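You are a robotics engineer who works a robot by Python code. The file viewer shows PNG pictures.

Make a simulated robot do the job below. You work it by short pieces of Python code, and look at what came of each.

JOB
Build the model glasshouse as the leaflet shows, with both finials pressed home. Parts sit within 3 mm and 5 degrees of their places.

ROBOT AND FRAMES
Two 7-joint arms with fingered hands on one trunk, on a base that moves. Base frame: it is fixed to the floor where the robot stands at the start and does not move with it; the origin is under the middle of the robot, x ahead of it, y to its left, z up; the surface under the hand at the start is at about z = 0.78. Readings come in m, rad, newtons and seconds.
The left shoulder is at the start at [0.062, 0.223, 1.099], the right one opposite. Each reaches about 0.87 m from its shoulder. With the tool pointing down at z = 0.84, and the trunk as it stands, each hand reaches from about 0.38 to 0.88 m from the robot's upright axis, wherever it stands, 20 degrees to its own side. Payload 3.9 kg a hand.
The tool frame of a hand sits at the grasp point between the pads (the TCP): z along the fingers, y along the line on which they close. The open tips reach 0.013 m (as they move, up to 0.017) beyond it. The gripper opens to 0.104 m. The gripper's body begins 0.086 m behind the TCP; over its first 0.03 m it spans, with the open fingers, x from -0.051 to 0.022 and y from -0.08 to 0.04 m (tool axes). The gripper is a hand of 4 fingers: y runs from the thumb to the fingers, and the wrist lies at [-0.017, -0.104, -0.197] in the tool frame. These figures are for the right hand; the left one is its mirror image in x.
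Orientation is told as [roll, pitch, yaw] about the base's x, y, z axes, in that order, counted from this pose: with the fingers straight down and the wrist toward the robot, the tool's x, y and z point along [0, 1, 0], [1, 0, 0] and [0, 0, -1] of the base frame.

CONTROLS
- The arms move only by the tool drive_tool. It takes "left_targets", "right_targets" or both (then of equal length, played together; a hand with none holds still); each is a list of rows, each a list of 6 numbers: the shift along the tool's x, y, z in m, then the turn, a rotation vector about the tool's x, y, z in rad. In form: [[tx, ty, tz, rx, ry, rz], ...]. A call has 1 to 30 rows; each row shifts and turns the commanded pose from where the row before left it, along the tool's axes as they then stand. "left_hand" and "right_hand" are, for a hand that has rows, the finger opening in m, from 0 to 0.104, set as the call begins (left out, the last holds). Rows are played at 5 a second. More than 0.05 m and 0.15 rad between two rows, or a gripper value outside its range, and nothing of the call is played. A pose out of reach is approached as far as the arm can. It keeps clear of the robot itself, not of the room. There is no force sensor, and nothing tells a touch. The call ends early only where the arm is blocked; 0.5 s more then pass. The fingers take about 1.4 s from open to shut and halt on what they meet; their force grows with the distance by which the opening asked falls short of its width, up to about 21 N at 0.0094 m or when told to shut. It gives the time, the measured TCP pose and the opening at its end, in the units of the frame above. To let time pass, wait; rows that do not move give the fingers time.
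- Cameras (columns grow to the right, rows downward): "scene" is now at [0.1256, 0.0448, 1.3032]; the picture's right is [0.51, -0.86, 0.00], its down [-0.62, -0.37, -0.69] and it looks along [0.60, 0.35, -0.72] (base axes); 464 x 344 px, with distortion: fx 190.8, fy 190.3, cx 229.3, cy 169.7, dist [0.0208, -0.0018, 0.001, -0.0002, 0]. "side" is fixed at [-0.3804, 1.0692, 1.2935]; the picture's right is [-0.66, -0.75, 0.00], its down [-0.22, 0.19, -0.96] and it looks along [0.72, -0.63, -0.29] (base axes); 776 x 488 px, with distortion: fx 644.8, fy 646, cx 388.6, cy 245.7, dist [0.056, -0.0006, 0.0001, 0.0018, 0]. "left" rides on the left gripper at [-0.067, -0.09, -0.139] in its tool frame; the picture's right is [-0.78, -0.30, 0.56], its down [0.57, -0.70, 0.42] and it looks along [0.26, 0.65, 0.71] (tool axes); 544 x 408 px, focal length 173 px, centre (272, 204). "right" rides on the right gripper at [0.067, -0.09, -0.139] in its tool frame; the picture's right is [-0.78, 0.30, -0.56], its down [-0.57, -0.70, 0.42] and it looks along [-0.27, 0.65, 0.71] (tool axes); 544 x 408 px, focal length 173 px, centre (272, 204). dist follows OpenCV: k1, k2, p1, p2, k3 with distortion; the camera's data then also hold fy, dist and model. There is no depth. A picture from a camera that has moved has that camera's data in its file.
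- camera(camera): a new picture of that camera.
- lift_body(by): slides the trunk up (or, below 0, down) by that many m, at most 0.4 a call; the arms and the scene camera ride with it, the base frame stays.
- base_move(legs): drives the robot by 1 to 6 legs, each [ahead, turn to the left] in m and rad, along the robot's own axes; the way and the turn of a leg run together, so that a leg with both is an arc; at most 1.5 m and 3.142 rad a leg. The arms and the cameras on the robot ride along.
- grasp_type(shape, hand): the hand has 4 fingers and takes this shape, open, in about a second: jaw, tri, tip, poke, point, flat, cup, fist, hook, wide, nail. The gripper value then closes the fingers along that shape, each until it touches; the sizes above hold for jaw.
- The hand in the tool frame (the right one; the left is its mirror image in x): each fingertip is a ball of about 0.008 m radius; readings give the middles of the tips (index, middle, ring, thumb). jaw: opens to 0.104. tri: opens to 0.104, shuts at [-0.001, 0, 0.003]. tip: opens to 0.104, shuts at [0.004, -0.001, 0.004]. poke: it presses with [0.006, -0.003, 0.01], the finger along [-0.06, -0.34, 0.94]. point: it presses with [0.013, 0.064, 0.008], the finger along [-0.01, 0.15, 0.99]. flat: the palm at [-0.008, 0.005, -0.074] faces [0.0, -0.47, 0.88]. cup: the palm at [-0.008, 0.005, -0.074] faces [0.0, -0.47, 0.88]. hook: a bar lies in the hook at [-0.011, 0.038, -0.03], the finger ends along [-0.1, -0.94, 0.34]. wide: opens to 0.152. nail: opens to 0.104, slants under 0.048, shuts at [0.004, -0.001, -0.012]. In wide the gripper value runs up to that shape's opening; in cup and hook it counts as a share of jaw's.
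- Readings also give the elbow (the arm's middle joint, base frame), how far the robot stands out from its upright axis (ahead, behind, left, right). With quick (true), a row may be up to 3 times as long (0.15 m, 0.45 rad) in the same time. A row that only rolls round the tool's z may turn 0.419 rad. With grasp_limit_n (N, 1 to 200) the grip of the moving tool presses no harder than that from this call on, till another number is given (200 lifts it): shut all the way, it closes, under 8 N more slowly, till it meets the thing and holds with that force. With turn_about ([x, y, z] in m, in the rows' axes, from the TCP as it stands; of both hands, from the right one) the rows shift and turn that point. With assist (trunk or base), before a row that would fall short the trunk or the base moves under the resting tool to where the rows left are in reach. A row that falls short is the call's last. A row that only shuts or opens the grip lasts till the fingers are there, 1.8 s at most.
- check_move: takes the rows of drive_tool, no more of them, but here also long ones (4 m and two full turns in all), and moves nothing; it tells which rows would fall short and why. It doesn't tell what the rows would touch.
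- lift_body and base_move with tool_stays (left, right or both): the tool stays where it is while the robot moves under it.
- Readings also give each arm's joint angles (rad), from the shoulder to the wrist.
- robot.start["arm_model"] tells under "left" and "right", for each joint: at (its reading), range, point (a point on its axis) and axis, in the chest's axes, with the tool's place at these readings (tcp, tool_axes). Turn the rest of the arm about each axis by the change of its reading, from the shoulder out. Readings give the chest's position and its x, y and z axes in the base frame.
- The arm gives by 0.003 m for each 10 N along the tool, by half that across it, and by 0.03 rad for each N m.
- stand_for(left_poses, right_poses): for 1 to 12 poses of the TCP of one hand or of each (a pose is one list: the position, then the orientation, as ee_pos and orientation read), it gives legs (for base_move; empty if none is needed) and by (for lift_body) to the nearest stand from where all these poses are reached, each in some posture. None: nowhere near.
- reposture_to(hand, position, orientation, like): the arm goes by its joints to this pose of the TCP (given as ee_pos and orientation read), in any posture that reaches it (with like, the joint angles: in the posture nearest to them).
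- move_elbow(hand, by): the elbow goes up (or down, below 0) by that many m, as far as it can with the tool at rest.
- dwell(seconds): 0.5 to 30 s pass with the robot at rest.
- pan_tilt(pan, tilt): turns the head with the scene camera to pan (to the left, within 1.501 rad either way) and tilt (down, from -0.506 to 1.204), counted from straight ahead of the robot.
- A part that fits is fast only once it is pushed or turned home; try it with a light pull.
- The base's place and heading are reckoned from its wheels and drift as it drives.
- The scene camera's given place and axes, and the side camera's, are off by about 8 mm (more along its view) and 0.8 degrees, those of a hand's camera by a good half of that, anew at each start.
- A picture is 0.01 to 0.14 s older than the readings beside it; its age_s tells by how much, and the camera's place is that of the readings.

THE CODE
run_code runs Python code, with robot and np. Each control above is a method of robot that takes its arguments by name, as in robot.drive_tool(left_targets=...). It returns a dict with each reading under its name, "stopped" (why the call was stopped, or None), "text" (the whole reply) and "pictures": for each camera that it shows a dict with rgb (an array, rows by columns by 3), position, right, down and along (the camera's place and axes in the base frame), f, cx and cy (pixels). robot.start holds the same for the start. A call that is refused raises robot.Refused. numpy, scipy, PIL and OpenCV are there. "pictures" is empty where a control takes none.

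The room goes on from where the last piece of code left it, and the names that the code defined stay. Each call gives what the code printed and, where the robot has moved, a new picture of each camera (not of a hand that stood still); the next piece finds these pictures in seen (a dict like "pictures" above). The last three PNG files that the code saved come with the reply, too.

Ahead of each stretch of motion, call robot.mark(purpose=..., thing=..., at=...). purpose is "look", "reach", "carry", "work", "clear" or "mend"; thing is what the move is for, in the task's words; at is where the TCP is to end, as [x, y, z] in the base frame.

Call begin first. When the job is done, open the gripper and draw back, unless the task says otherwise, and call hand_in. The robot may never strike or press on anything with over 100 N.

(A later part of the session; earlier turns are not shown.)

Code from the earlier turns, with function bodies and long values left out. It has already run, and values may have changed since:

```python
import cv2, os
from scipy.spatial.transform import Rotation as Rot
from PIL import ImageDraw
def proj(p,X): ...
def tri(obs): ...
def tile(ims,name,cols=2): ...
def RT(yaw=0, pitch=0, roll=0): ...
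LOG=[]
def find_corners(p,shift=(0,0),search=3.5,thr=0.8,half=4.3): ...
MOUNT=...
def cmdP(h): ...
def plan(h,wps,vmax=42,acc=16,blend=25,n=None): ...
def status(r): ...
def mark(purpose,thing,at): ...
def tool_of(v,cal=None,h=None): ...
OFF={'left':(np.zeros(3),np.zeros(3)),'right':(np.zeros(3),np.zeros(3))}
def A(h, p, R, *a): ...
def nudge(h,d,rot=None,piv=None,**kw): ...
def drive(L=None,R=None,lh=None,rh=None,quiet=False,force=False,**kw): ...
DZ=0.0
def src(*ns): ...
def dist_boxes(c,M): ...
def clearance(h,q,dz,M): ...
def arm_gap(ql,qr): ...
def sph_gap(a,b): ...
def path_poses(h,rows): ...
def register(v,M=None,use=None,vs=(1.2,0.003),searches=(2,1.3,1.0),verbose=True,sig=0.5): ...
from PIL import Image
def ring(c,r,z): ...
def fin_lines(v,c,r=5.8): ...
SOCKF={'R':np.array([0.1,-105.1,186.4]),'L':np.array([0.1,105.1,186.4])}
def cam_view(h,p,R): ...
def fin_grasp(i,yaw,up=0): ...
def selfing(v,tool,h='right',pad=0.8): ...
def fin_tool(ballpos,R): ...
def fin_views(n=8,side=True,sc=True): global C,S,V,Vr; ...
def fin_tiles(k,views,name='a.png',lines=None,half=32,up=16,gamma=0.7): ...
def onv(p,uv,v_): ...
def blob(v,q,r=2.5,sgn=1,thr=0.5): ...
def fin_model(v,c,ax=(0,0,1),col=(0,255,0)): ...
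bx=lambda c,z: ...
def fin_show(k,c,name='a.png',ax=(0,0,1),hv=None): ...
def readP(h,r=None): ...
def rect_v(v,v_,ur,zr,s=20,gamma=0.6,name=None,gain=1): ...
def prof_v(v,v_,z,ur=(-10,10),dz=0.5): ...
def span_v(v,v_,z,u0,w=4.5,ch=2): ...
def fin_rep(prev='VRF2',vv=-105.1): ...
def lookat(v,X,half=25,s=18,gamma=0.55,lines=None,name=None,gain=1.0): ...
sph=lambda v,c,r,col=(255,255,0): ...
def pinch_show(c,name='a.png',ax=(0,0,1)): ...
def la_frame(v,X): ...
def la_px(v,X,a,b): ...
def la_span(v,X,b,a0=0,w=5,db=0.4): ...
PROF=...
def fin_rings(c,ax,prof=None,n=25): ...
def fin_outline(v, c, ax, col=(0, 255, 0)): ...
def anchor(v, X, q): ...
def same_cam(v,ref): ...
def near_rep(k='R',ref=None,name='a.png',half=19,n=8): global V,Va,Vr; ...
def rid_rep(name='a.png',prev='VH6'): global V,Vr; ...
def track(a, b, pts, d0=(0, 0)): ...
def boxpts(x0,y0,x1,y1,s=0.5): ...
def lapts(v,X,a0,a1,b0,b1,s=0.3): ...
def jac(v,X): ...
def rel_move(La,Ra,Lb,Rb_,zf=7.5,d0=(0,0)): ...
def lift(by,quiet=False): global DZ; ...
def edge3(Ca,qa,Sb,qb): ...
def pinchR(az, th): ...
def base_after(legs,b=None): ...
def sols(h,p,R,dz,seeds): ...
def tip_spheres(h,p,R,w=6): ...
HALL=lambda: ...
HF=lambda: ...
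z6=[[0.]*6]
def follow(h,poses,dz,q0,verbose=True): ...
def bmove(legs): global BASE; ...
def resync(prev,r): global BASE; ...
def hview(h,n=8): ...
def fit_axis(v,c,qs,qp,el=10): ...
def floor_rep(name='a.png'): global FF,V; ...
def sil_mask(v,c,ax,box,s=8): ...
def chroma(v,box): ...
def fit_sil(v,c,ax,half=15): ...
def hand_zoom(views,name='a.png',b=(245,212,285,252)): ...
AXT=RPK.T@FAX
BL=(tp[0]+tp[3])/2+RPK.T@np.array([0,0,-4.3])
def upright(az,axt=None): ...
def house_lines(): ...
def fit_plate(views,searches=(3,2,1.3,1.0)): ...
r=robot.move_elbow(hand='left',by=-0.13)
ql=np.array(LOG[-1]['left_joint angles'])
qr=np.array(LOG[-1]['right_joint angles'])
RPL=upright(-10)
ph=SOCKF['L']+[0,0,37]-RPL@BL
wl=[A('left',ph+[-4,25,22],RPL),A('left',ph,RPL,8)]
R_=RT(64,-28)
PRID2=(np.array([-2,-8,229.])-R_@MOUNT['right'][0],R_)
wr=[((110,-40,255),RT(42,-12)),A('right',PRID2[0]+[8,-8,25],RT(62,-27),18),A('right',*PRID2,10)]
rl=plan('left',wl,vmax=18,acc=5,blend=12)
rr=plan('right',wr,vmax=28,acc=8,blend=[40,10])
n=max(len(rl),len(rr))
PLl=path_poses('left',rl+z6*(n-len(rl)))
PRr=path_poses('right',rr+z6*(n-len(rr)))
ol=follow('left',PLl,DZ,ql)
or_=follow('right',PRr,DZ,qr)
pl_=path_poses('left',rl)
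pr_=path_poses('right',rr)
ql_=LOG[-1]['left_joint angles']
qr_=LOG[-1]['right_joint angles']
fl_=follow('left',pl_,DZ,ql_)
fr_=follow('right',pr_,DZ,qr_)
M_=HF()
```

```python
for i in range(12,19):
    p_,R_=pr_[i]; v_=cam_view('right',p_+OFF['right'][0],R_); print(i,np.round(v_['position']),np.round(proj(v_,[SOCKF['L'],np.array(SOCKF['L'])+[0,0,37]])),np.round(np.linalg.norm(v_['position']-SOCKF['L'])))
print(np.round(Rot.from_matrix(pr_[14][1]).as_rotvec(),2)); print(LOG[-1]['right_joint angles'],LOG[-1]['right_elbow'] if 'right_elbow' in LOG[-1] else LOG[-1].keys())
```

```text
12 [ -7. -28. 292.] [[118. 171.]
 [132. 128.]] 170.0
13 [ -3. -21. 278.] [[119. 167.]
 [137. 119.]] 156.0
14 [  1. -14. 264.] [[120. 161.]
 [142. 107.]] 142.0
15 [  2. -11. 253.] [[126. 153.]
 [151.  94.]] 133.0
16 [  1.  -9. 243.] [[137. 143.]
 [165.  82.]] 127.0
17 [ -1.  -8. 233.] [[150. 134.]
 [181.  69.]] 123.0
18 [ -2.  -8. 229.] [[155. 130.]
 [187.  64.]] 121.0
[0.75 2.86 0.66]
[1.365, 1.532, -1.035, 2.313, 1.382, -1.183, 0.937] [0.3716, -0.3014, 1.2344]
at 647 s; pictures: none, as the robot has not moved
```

```python
rr2=plan('right',[(pr_[5][0]+[12,8,0],pr_[6][1]),(pr_[13][0],pr_[13][1]),(pr_[15][0],pr_[15][1])],vmax=30,acc=10,blend=40)
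pr2=path_poses('right',rr2); fr2=follow('right',pr2,DZ,qr_)
print(len(rr2),[ (round(min(dist_boxes(c,M_)-r for c,r in tip_spheres('right',b[0],b[1],27))),min(clearance('right',f[0],DZ,M_).values())) for b,f in zip(pr2,fr2)])
ok_=min(min(clearance('right',f[0],DZ,M_).values()) for f in fr2)>30
if ok_:
    mark('carry','left finial',pl_[-1][0])
    r=drive(L=rl,R=rr2)
    print(clearance('right',r['right_joint angles'],DZ,M_),clearance('left',r['left_joint angles'],DZ,M_))
```

```text
13 [(57, 177), (59, 171), (49, 162), (49, 152), (61, 145), (78, 135), (84, 122), (73, 108), (60, 91), (57, 70), (53, 51), (50, 41), (46, 38)]
t 650.3 stopped None chest z 1.1548
  left cmd [ -0.1  98.7 218.8] read-cmd [ 0.   1.1 -4.6] mrad [-3. -3. -3.] grip 0.0053 q [ 0.65  1.11 -0.52  1.95  1.83 -0.82  1.06]
  right cmd [128.1  83.4 169.8] read-cmd [-0.2  5.8 -2.3] mrad [ 1. -2.  3.] grip 0.0269 q [ 1.2   0.82 -1.21  1.61  1.13 -0.39  0.31]
{'upper': 253, 'fore': 33, 'j6': 41, 'wrist': 59, 'cam': 41} {'upper': 399, 'fore': 194, 'j6': 186, 'wrist': 108, 'cam': 180}
at 650 s; pictures: scene, right, left, side
```

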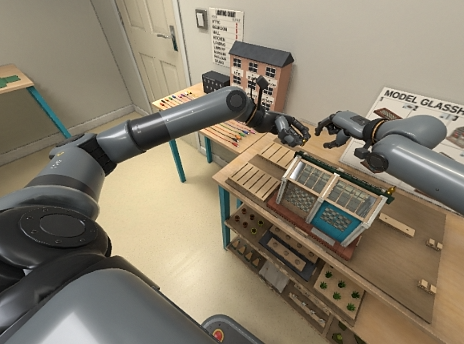

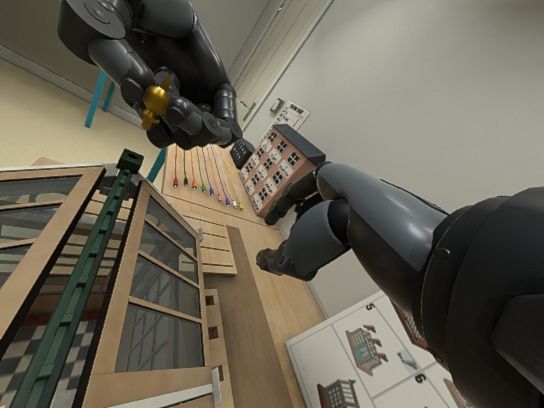

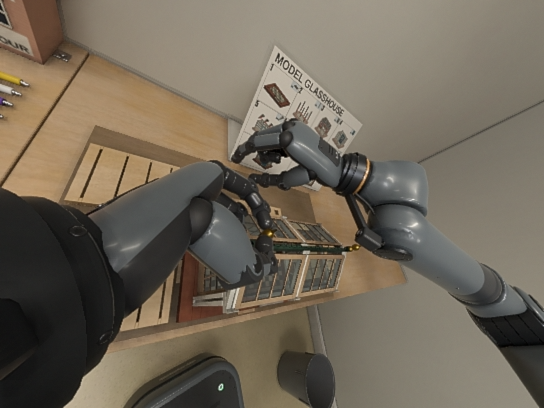

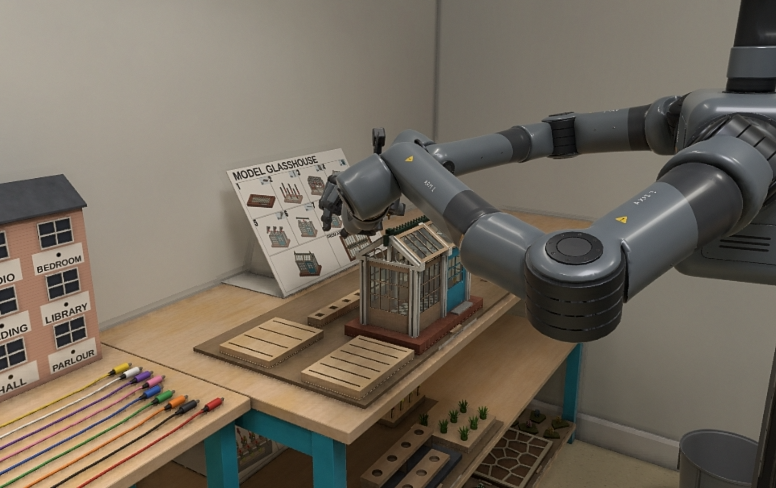

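```python
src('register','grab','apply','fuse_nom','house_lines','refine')
VM1=hview('right',10); VM1L=hview('left',10)
print(np.round(VM1['position'],1),np.round(VM1L['position'],1))
S_=np.array(SOCKF['L'])
I1=lookat(VM1,S_+[0,0,22],half=40,s=11,lines=house_lines() if callable(house_lines) else None); I2=lookat(VM1L,S_+[0,0,22],half=40,s=11)
tile([I1,I2],'a.png',2)
```

```text
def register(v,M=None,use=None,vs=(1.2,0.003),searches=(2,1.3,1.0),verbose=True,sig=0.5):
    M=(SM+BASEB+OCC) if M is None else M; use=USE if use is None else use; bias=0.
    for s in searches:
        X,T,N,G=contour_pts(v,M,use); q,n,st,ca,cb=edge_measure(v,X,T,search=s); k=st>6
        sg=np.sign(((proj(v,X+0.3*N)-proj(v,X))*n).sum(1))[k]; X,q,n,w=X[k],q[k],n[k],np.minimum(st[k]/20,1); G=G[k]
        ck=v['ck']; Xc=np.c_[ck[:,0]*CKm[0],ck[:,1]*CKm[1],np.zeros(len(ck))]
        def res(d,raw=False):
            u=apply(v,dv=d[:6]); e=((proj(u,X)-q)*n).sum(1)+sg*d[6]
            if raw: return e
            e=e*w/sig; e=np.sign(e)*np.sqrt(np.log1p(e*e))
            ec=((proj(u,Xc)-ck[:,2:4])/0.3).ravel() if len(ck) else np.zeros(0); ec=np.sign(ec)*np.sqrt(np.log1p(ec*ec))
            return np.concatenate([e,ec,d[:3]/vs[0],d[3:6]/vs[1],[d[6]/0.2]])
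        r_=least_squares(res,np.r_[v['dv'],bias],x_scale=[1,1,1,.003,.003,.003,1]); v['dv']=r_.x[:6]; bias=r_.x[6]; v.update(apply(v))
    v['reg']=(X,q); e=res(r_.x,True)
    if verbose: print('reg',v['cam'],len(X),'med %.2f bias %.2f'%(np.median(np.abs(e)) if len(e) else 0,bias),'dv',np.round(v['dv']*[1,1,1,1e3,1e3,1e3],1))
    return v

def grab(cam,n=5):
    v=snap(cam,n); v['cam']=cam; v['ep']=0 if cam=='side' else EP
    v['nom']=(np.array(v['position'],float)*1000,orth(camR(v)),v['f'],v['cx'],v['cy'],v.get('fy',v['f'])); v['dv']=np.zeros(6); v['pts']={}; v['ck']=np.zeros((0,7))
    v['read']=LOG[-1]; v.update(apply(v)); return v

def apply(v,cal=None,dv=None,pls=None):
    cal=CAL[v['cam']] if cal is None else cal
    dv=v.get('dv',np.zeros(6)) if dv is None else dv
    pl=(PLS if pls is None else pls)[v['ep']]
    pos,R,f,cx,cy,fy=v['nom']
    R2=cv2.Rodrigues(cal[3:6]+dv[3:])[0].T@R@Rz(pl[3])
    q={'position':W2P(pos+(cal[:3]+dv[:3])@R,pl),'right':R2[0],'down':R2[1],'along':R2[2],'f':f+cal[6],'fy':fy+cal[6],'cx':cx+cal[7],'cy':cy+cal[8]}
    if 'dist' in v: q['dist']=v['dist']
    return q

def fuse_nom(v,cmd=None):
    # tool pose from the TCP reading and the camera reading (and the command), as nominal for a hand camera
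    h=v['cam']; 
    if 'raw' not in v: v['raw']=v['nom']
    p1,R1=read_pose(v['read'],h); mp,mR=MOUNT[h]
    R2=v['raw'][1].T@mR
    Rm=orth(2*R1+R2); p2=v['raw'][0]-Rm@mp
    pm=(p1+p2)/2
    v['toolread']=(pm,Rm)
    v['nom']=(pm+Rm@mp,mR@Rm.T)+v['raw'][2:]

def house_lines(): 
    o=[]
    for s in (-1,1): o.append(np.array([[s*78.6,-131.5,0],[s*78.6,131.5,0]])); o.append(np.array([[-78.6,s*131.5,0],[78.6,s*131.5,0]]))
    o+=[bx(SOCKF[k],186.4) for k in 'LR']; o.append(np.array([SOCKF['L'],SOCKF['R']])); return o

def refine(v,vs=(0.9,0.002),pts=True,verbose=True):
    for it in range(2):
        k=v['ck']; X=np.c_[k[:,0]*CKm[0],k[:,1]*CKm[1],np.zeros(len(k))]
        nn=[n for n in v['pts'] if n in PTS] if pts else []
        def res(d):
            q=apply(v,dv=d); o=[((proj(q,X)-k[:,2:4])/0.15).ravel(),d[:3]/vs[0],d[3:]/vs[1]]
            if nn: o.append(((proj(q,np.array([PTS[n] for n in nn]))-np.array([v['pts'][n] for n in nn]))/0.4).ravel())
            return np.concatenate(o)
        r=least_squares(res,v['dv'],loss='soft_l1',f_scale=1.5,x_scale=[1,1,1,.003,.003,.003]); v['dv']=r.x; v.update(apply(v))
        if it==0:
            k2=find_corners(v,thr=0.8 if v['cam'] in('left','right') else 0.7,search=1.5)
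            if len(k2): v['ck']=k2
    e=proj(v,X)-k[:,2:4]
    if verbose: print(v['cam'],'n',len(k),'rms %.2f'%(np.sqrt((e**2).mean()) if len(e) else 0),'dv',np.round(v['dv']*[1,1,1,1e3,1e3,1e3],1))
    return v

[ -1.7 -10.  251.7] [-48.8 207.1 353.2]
at 650 s; pictures: a.png
```

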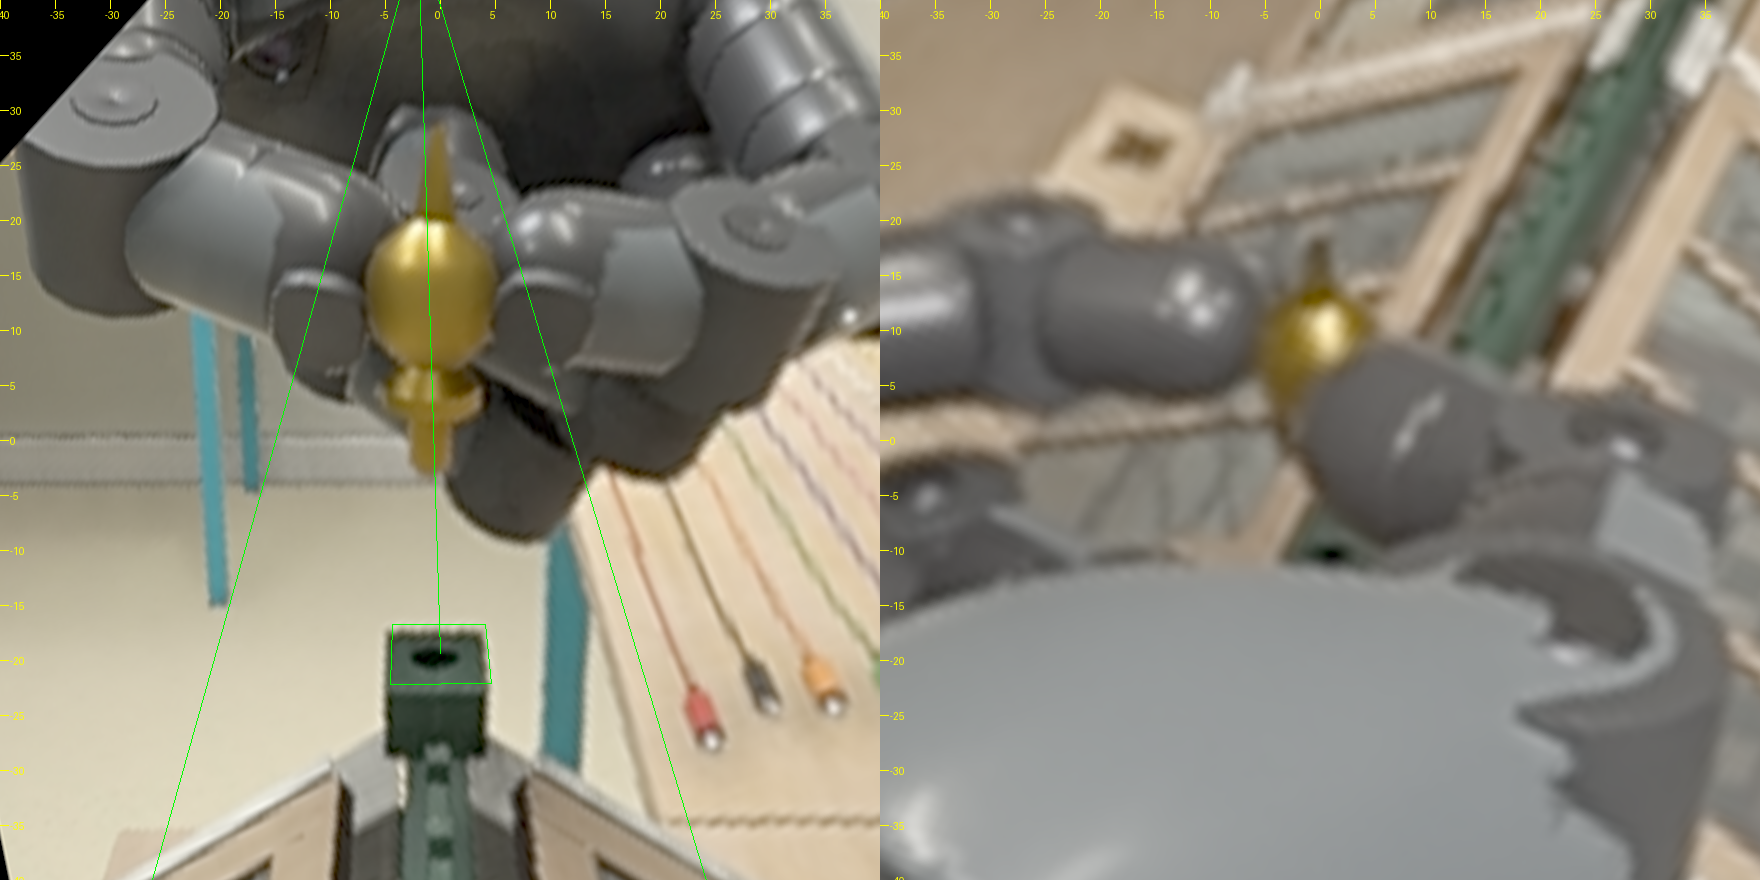

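```python
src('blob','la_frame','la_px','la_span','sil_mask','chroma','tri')
for v_ in (VM1,VM1L):
    v_['ck']=find_corners(v_,thr=0.8); print(len(v_['ck'])); register(v_,HALL()); print(np.round(v_['position'],1))
I1=lookat(VM1,S_+[0,0,18],half=32,s=14,lines=[ring(S_,2.2)] ); I2=lookat(VM1L,S_+[0,0,22],half=32,s=14,lines=[ring(S_,2.2)]+house_lines())
tile([I1,I2],'a.png',2); print(PROF)
```

```text
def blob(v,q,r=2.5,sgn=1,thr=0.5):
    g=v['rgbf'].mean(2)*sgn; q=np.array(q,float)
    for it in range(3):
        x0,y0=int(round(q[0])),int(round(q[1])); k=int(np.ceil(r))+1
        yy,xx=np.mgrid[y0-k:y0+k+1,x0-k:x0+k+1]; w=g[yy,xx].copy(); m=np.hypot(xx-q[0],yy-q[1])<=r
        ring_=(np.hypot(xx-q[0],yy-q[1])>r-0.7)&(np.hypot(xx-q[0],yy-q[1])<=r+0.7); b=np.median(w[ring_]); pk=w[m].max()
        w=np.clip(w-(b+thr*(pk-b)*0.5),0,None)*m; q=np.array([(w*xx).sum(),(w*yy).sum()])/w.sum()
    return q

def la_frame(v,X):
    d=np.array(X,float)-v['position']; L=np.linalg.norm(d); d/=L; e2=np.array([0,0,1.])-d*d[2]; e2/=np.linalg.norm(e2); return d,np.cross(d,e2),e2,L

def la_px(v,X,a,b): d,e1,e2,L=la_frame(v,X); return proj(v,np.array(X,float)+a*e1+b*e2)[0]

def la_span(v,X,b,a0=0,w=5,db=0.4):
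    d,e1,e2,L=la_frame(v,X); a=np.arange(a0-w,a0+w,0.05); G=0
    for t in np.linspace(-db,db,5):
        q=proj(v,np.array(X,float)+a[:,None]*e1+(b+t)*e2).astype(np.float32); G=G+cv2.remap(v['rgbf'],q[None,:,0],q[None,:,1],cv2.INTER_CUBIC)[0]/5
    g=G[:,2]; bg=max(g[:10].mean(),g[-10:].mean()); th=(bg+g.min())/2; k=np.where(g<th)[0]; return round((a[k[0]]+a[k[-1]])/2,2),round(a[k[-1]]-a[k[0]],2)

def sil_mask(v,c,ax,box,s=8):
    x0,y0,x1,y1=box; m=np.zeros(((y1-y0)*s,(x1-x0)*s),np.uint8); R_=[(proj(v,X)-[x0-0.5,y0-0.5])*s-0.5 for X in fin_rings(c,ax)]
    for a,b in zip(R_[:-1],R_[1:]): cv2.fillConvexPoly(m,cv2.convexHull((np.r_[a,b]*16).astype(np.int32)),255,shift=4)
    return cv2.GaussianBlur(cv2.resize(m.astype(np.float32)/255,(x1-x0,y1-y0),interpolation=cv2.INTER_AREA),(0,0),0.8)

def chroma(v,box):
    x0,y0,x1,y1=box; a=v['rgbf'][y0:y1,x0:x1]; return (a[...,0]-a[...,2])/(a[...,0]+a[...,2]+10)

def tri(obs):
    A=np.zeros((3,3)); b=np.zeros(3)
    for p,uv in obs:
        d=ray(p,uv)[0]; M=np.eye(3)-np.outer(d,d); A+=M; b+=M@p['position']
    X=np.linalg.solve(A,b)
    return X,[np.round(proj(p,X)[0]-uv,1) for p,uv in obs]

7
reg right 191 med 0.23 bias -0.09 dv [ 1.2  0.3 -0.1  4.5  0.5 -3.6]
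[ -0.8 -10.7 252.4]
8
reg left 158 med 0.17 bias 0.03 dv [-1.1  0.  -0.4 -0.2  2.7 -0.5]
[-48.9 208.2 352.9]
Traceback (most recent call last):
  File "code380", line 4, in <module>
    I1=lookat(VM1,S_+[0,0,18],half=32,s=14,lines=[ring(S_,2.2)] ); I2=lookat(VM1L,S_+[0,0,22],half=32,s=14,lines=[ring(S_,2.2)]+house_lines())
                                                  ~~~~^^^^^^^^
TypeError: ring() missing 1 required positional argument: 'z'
at 650 s; pictures: none, as the robot has not moved
```

```python
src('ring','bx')
rg_=lambda c,r:np.array(c,float)+r*np.c_[np.cos(np.linspace(0,6.2832,40)),np.sin(np.linspace(0,6.2832,40)),np.zeros(40)]
I1=lookat(VM1,S_+[0,0,18],half=32,s=14,lines=[rg_(S_,2.2)] ); I2=lookat(VM1L,S_+[0,0,22],half=32,s=14,lines=[rg_(S_,2.2)]+house_lines())
tile([I1,I2],'a.png',2); print(PROF)
qh1=blob(VM1,proj(VM1,S_)[0],r=3.5,sgn=-1); qh2=blob(VM1L,proj(VM1L,S_)[0],r=2.2,sgn=-1); print(qh1,proj(VM1,S_),qh2,proj(VM1L,S_)); print(tri([(VM1,qh1),(VM1L,qh2)]))
```

```text
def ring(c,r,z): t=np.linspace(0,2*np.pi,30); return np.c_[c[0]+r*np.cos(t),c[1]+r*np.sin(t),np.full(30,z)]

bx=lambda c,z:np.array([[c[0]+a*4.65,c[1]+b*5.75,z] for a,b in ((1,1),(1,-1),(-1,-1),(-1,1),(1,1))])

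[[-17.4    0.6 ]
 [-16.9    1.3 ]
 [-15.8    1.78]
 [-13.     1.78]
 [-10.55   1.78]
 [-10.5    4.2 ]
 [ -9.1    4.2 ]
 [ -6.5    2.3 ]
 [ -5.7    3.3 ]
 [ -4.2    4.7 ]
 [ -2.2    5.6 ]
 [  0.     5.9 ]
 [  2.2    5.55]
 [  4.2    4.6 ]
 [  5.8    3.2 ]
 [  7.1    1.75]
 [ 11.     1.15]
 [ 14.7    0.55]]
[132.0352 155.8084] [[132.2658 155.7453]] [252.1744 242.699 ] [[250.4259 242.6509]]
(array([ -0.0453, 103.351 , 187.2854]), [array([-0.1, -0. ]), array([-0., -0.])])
at 650 s; pictures: a.png
```

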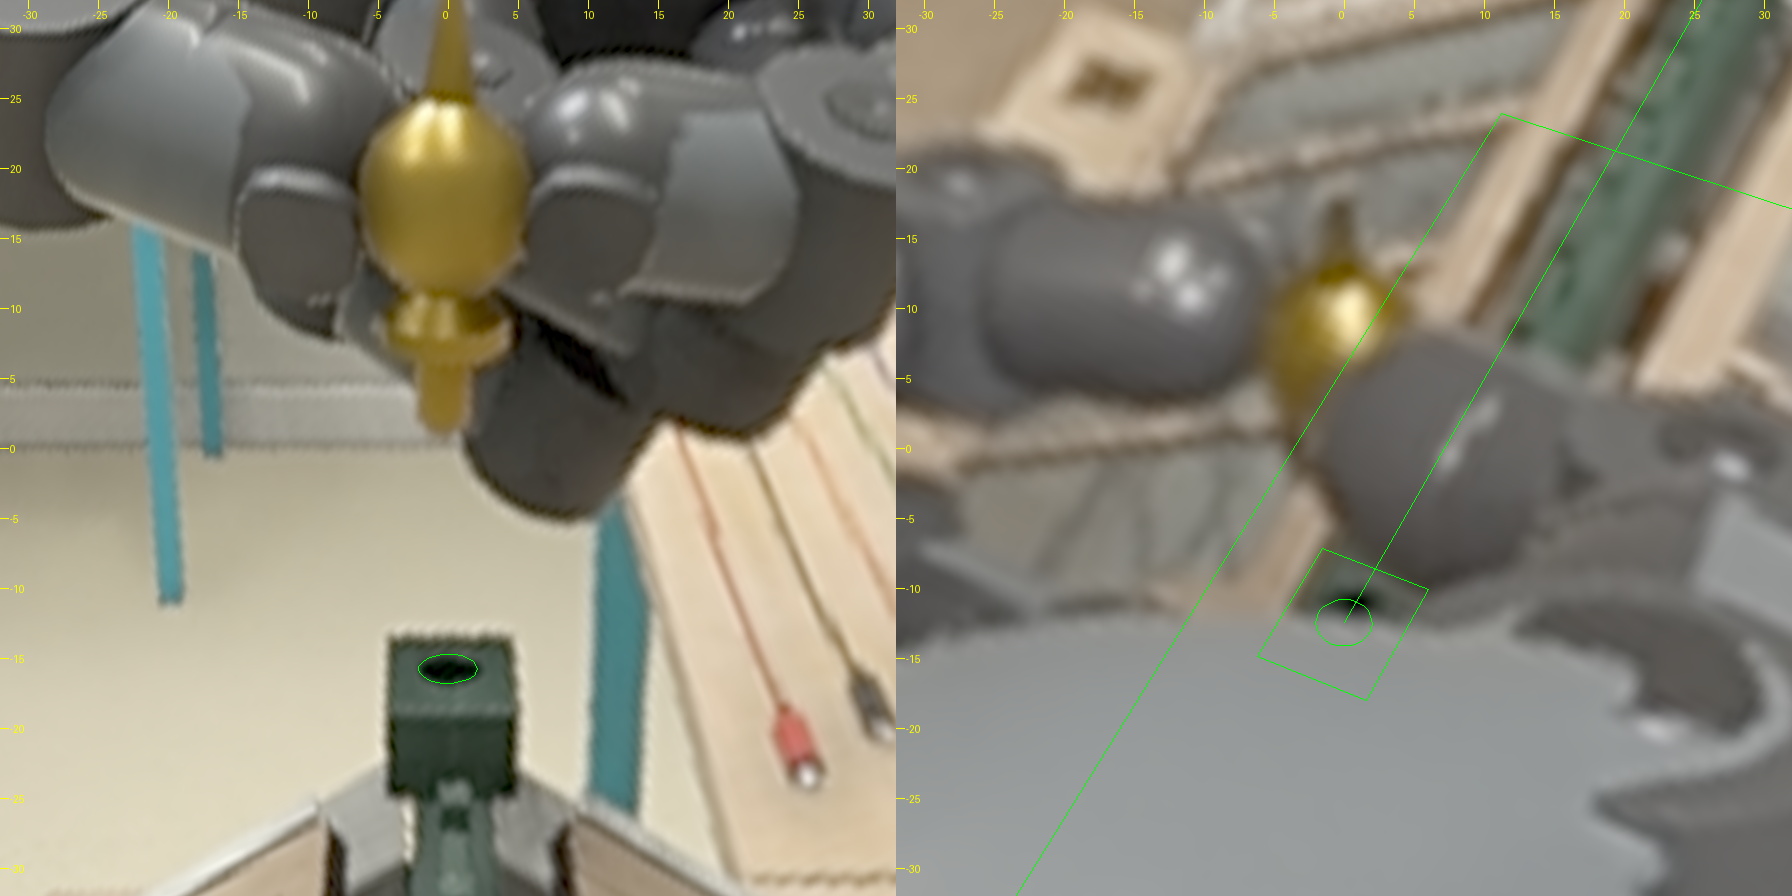

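```python
VM1a=anchor(VM1,S_,qh1)
pL,RL_=tool_of(VM1L); c0=pL+RL_@BL; ax0=RL_@AXT; print(np.round(c0,2),np.round(ax0,3))
def fit_fin(v,c,ax,half=28,free_tilt=True):
    from scipy.optimize import minimize
    q=proj(v,c)[0]; box=(int(q[0])-half,int(q[1])-half,int(q[0])+half,int(q[1])+half); ch=chroma(v,box); ch=np.clip(ch,0.12,0.35); d,e1,e2,L=la_frame(v,c)
    w=cv2.dilate((sil_mask(v,c,ax,box)>0.1).astype(np.uint8),np.ones((7,7),np.uint8))>0
    def par(x): 
        a=ax+x[2]*0.05*e1+x[3]*0.05*d; return c+x[0]*e1+x[1]*e2,a/np.linalg.norm(a)
    def cost(x):
        m=sil_mask(v,*par(x),box); return -np.corrcoef(m[w],ch[w])[0,1]
    r_=minimize(cost,[0,0,0,0],method='Nelder-Mead',options={'initial_simplex':np.r_[np.zeros((1,4)),0.8*np.eye(4)],'xatol':0.02,'fatol':1e-5}); return par(r_.x)+(-r_.fun,)
c1,ax1,sc=fit_fin(VM1a,c0,ax0); print(np.round(c1,2),np.round(ax1,3),sc)
c1,ax1,sc=fit_fin(VM1a,c1,ax1); print(np.round(c1,2),np.round(ax1,3),sc)
I1=lookat(VM1a,c1,half=20,s=22,lines=[fin_outline(VM1a,c1,ax1)]); I2=lookat(VM1L,c1,half=20,s=22,lines=[fin_outline(VM1L,c1,ax1)])
tile([I1,I2],'a.png',2)
```

```text
[ -0.78 106.54 222.22] [-0.004  0.006  1.   ]
[  0.05 106.5  222.1 ] [ 0.018 -0.013  1.   ] 0.881480976509443
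[  0.05 106.5  222.08] [ 0.02  -0.047  0.999] 0.8798878974995779
at 650 s; pictures: a.png
```

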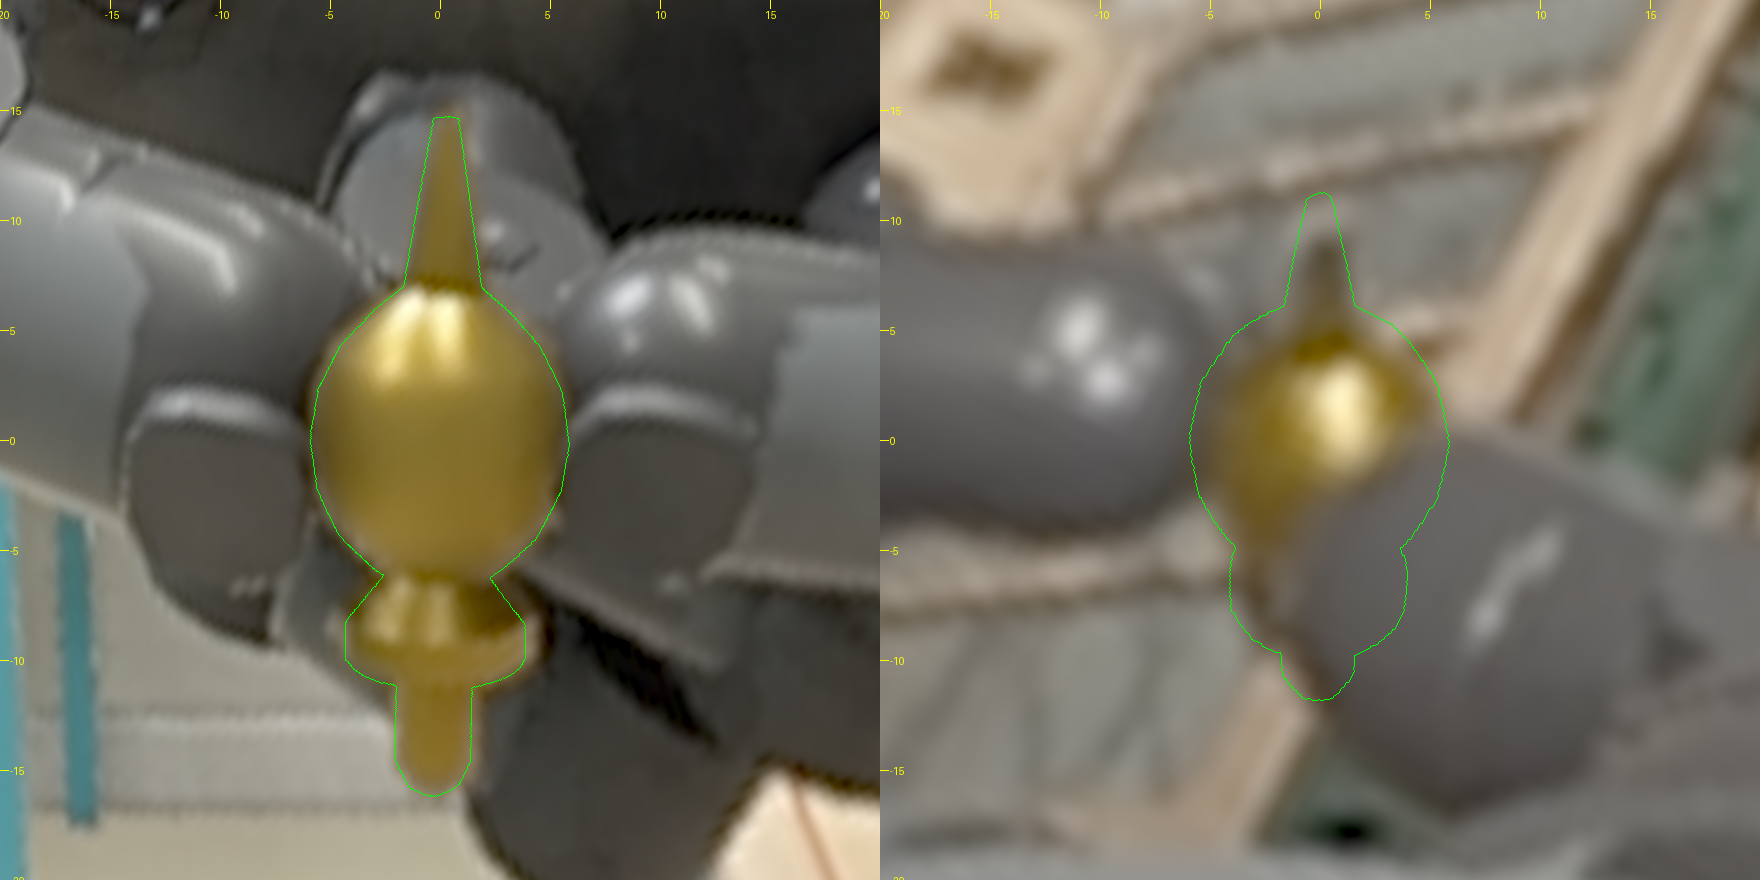

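```python
pL,RL_=tool_of(VM1L); ph=pL+(S_+[0,0,10.5]-c0)
L_=tip_spheres('left',ph,RL_,0); g_=[(round(dist_boxes(c,M_)-r,1),np.round(c),r) for c,r in L_]; g_.sort(key=lambda x:x[0]); print(g_[:7])
pc,Rc=cmdP('left'); piv=pc+Rc@BL
mark('carry','left finial',pL+[0,-2.5,-14])
r=nudge('left',[0.05,-2.5,-14],rot=[0,-1.1,0],piv=piv,vmax=6,acc=3)
VM2=hview('right',10); VM2L=hview('left',10)
```

```text
[(np.float64(-1.6), array([ -8.,  96., 191.]), 8), (np.float64(2.4), array([ 10.,  92., 192.]), 8), (np.float64(2.6), array([-11., 107., 196.]), 8.5), (np.float64(6.6), array([ 18., 101., 193.]), 8.5), (np.float64(8.6), array([ 11., 135., 187.]), 10), (np.float64(8.9), array([-15.,  92., 191.]), 4.5), (np.float64(9.3), array([ 14.,  88., 189.]), 4.5)]
t 651.8 stopped None chest z 1.1548
  left cmd [  0.1  96.2 204.8] read-cmd [ 0.8  0.6 -2.5] mrad [-7. -8. -4.] grip 0.0053 q [ 0.62  1.09 -0.54  1.94  1.81 -0.79  1.02]
  right cmd [128.1  83.4 169.8] read-cmd [-0.2  5.7 -2.2] mrad [ 1. -2.  3.] grip 0.0269 q [ 1.2   0.82 -1.21  1.61  1.13 -0.39  0.31]
at 652 s; pictures: scene, left, side
```

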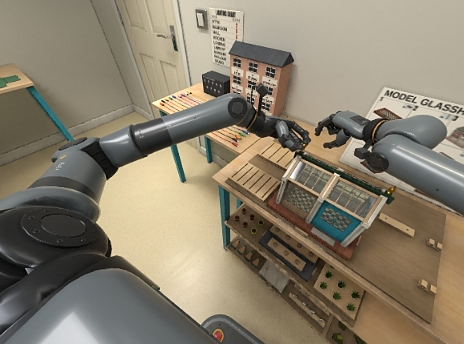

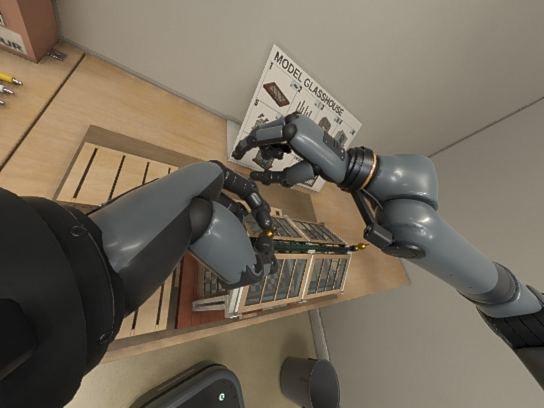

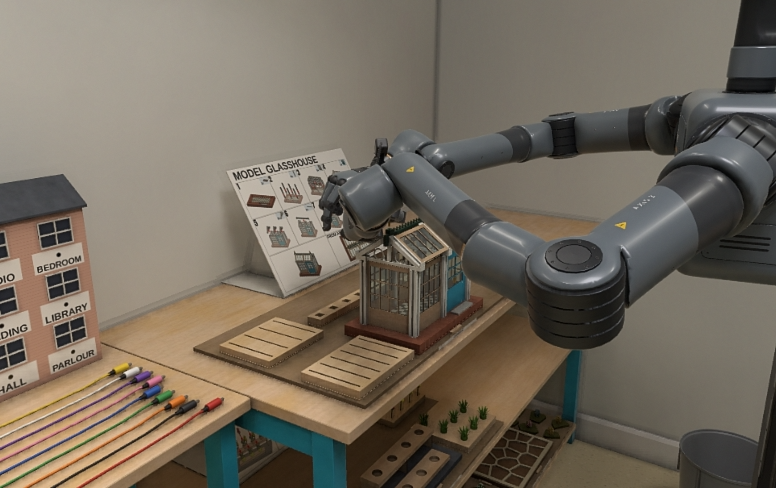

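```python
VM2=same_cam(VM2,VM1a); print(track(VM1,VM2,boxpts((118,165,140,185)) if False else np.array([[x,y] for x in range(112,140) for y in range(158,185)])))
qh=blob(VM2,qh1,r=3.5,sgn=-1); print(qh,qh1); VM2=anchor(VM2,S_,qh)
VM2L['ck']=find_corners(VM2L,thr=0.8); register(VM2L,HALL())
pL2,RL2=tool_of(VM2L); print(np.round(pL2+RL2@BL,2))
c2,ax2,sc=fit_fin(VM2,c1+[0,-1.5,-13],np.array([0,0,1.]),half=30); print(np.round(c2,2),np.round(ax2,3),sc)
I1=lookat(VM2,S_+[0,0,14],half=24,s=18,lines=[fin_outline(VM2,c2,ax2),rg_(S_,2.2)]); I2=lookat(VM2L,S_+[0,0,14],half=24,s=18,lines=[fin_outline(VM2L,c2,ax2),rg_(S_,2.2)])
tile([I1,I2],'a.png',2)
```

```text
(array([0.0314, 0.1389]), np.float64(10.164239476464568))
[132.1491 155.7812] [132.0352 155.8084]
reg left 150 med 0.18 bias 0.01 dv [-1.   0.2  0.   0.4  1.7 -1.1]
[  0.53 102.7  208.99]
[  1.21 104.69 208.29] [-0.005  0.035  0.999] 0.8875812080410674
at 652 s; pictures: a.png
```

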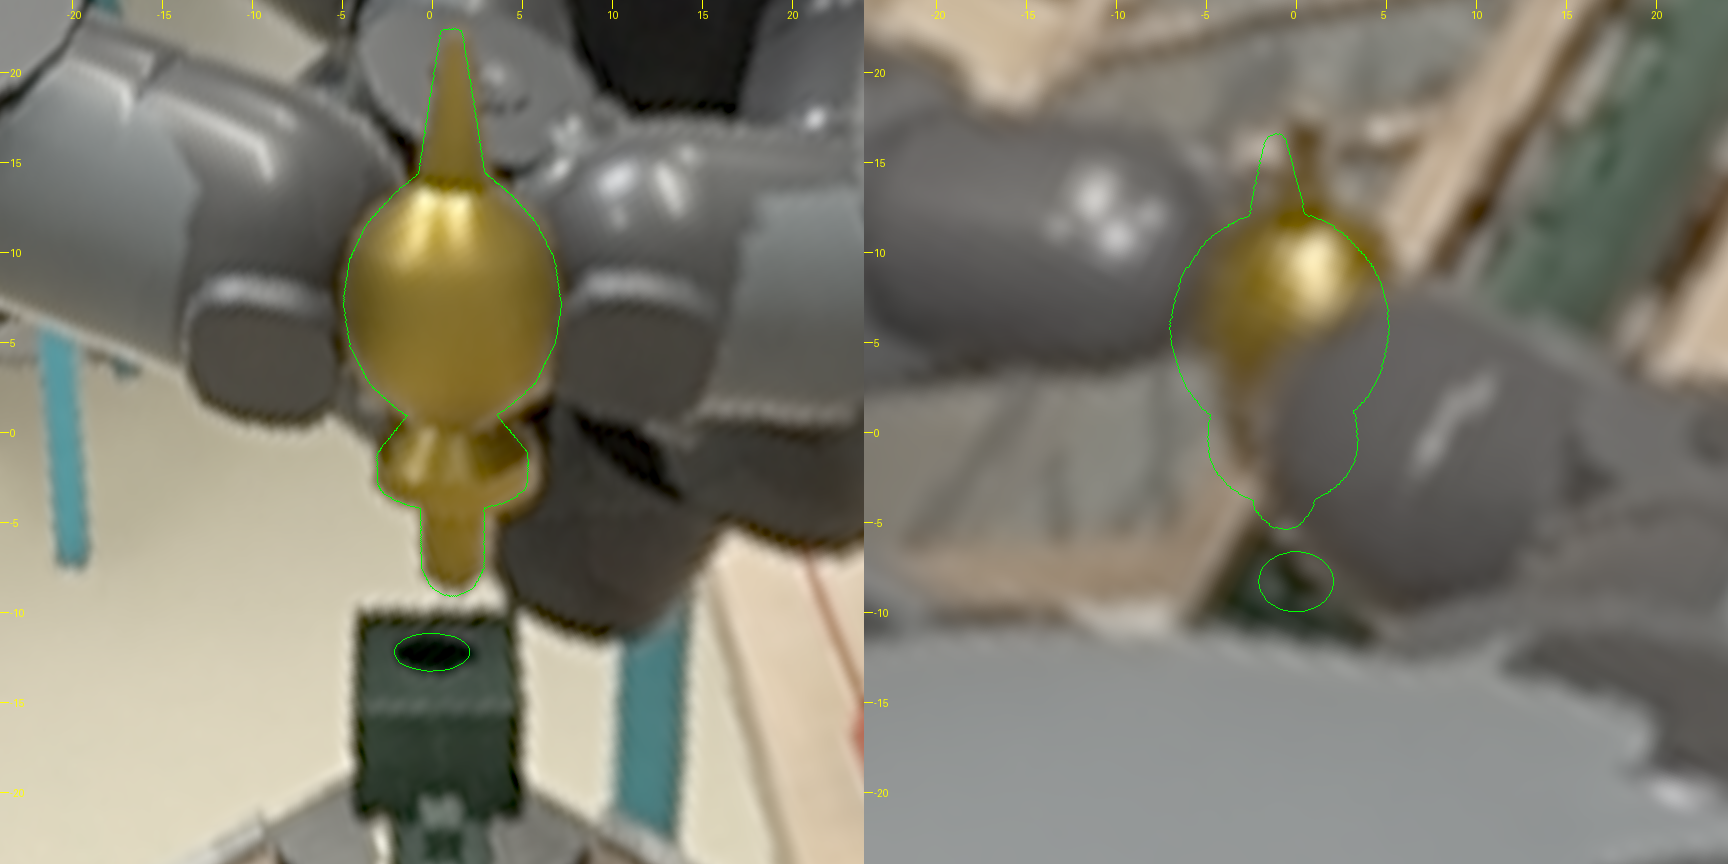

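```python
qr_=LOG[-1]['right_joint angles']; ql_=LOG[-1]['left_joint angles']; LS_=tip_spheres('left',pL2,RL2,0)
mp_,mR_=MOUNT['right']; res_=[]
for az in (30,40,50,60):
  for dist in (105,120):
    for zc in (220,235):
      cp_=np.array([dist*np.sin(np.radians(az)),105-dist*np.cos(np.radians(az)),zc])
      for yaw in (az+45,az+58,az+70):
        for pit in (-28,-15):
          R_=RT(yaw,pit); p_=cp_-R_@mp_; v_=cam_view('right',p_,R_); q_=proj(v_,[S_,S_+[0,0,36]])
          if q_.min()<20: continue
          f_=follow('right',[(p_,R_)],DZ,qr_)[0]
          if f_[1]>0.002: continue
          hs=tip_spheres('right',p_,R_,27)
          res_.append((az,dist,zc,yaw,pit,np.round(p_),np.round(q_[0]),round(f_[2],2),min(clearance('right',f_[0],DZ,M_).values()),round(min(dist_boxes(c,M_)-r for c,r in hs)),round(sph_gap(hs,LS_)),round(arm_gap(ql_,f_[0])[0])))
for x in res_:
    if x[8]>25 and x[9]>20 and x[10]>25: print(x)
```

```text
(30, 105, 235, 88, -28, array([125., 156., 154.]), array([117., 130.]), np.float64(0.8), 45, 45, 45, 179)
(30, 120, 235, 88, -28, array([132., 143., 154.]), array([121., 119.]), np.float64(0.81), 50, 50, 54, 194)
(30, 120, 235, 100, -15, array([105., 134., 124.]), array([198., 108.]), np.float64(0.71), 53, 32, 26, 174)
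(40, 105, 235, 98, -28, array([114., 177., 154.]), array([117., 130.]), np.float64(0.42), 57, 48, 37, 168)
at 652 s; pictures: none, as the robot has not moved
```

```python
az=36; cp_=np.array([106*np.sin(np.radians(az)),105-106*np.cos(np.radians(az)),227]); R_=RT(94,-28); p_=cp_-R_@mp_
rr3=plan('right',[(p_-[0,4,-2],R_)],vmax=28,acc=10); pr3=path_poses('right',rr3); fr3=follow('right',pr3,DZ,qr_)
tab=[(round(min(dist_boxes(c,M_)-r for c,r in tip_spheres('right',b[0],b[1],27))),min(clearance('right',f[0],DZ,M_).values()),round(sph_gap(tip_spheres('right',b[0],b[1],27),LS_)),round(f[2],2)) for b,f in zip(pr3,fr3)]; print(np.round(p_),tab)
if min(min(t[:3]) for t in tab)>28:
    mark('look','left finial',p_)
    r=drive(R=rr3); print(clearance('right',r['right_joint angles'],DZ,M_))
    VM3=hview('right',12); VM3L=hview('left',10)
    VM3['ck']=find_corners(VM3,thr=0.8); register(VM3,HALL()); print(np.round(VM3['position'],1))
    lookat(VM3,S_+[0,0,14],half=26,s=18,lines=[rg_(S_,2.2)],name='a.png')
```

```text
[119. 168. 146.] [(45, 39, 66, np.float64(0.9)), (43, 43, 63, np.float64(0.94)), (39, 39, 56, np.float64(1.02)), (37, 37, 51, np.float64(1.06)), (37, 37, 46, np.float64(0.96)), (39, 39, 43, np.float64(0.86)), (44, 40, 41, np.float64(0.76)), (45, 39, 40, np.float64(0.69)), (45, 39, 40, np.float64(0.66))]
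t 653.9 stopped None chest z 1.1508
  left cmd [  0.1  96.2 204.8] read-cmd [ 0.9  0.7 -2.6] mrad [-5. -8. -4.] grip 0.0056 q [ 0.64  1.11 -0.56  1.95  1.83 -0.78  1.03]
  right cmd [119.5 164.2 148. ] read-cmd [ 0.1  5.  -1.8] mrad [ 4. -2.  1.] grip 0.0269 q [ 1.33  0.29 -0.83  0.72  2.06 -1.   -1.13]
{'upper': 137, 'fore': 49, 'j6': 109, 'wrist': 96, 'cam': 48}
reg right 61 med 0.31 bias -0.10 dv [ 1.2 -0.4 -0.8  0.6 -2.2 -2. ]
[ 62.   14.2 229.6]
at 654 s; pictures: scene, right, side, a.png
```

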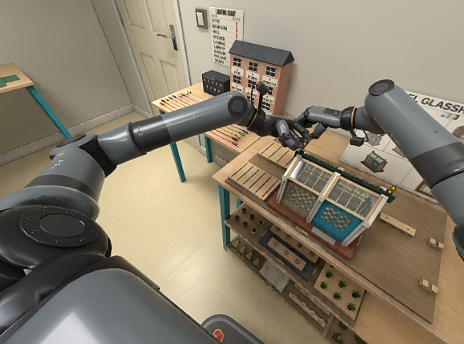

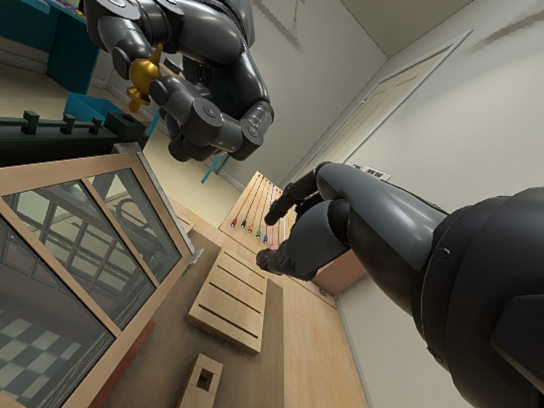

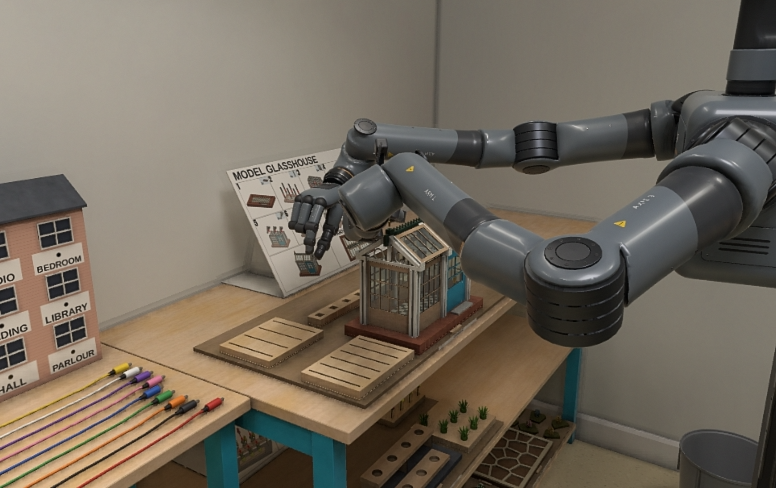

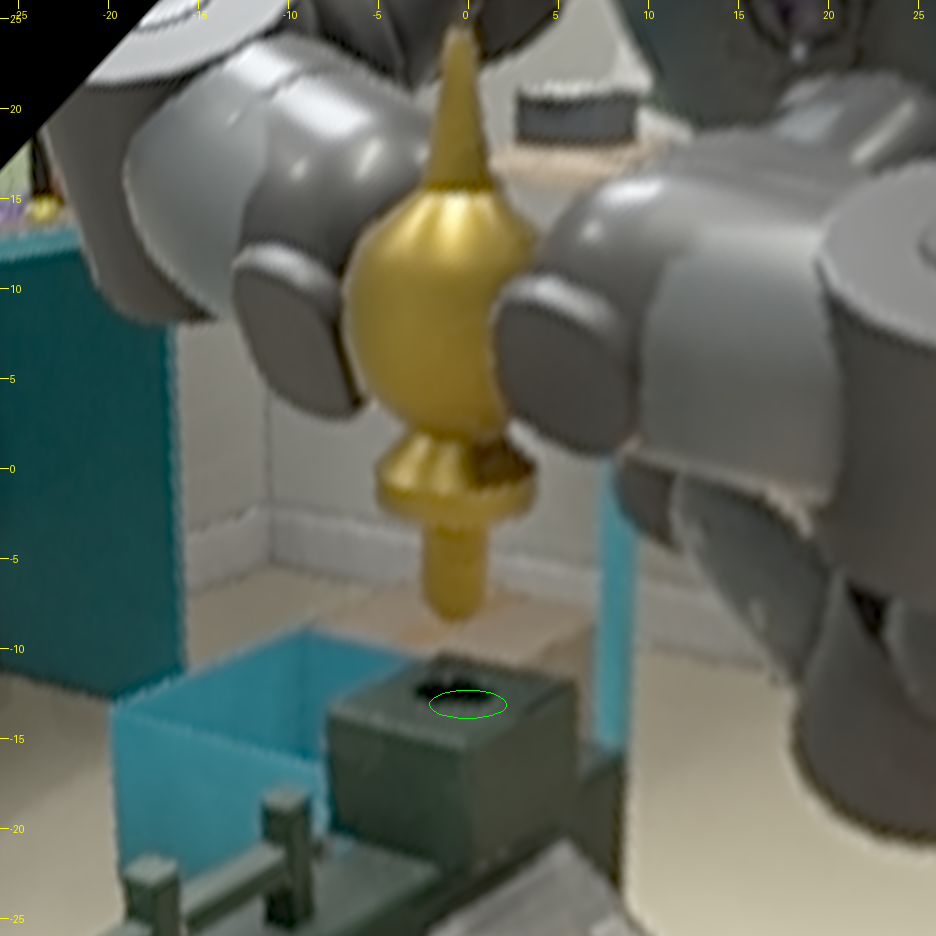

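```python
DZ=0.056-0.004
def relpose(a,b,M=None,use=None):
    # pose of view b from tracking the house between a and b (same camera), a being registered
    X=a['reg'][0]; q=proj(a,X); return X,q
def ltrack(a,b,centres,h=7,verbose=True):
    Xs=[];qs=[]
    for X in centres:
        q=proj(a,X)[0]; pts=np.array([[q[0]+i,q[1]+j] for i in range(-h,h+1) for j in range(-h,h+1)]); d0=proj(b,X)[0]-q
        d,e=track(a,b,pts,d0); Xs.append(X); qs.append(q+d)
        if verbose: print(np.round(X),np.round(q),np.round(d,2),round(e,1))
    return np.array(Xs,float),np.array(qs)
LC=[(-30,70,160),(-35,20,158),(-35,-30,158),(-30,-80,160),(0,50,180),(0,-20,180),(30,45,162),(30,-20,162),(-53,104,100),(-53,104,20),(-70,125,0),(-68,-30,137),(-68,60,137),(40,200,-8),(20,250,-8),(150,190,-8),(170,280,-8)]
Xs,qs=ltrack(VM2L,VM3L,LC)
im=Image.fromarray(VM2L['rgb']).resize((1632,1224),Image.BICUBIC); dr=ImageDraw.Draw(im)
for k,q in enumerate(proj(VM2L,np.array(LC,float))): dr.rectangle([*(3*(q-7)),*(3*(q+7))],outline=(0,255,0)); dr.text(tuple(3*q),str(k),fill=(255,0,0))
im.save('a.png')
pts_=np.array([[x,y] for x in range(262,275) for y in range(226,238)]); print('finial in hand',track(VM2L,VM3L,pts_),track(VM1L,VM3L,pts_))
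```

```text
[-30  70 160] [269. 274.] [ 0.58 -0.1 ] 5.4
[-35  20 158] [298. 276.] [-0.02  0.75] 3.9
[-35 -30 158] [321. 274.] [0.02 0.28] 4.3
[-30 -80 160] [339. 269.] [-0.01 -0.13] 5.9
[  0  50 180] [288. 245.] [0.12 0.1 ] 3.0
[  0 -20 180] [322. 247.] [0.04 0.15] 5.2
[ 30  45 162] [279. 228.] [0.16 0.02] 5.6
[ 30 -20 162] [309. 232.] [ 0.02 -0.04] 3.9
[-53 104 100] [222. 302.] [0.04 0.1 ] 6.1
[-53 104  20] [201. 305.] [0.2  0.05] 2.2
[-70 125   0] [182. 320.] [0.06 0.15] 0.5
[-68 -30 137] [316. 299.] [0.09 0.13] 2.6
[-68  60 137] [269. 309.] [0.11 0.1 ] 3.2
[ 40 200  -8] [137. 249.] [-0.03  0.02] 0.2
[ 20 250  -8] [ 88. 262.] [0.07 0.23] 0.3
[150 190  -8] [156. 191.] [-0.42  0.18] 0.3
[170 280  -8] [ 94. 169.] [ 0.07 -0.04] 0.9
finial in hand (array([ 0.4206, -0.2723]), np.float64(5.856563357760834)) (array([ 0.4278, -0.3996]), np.float64(8.010111797071968))
at 654 s; pictures: a.png
```

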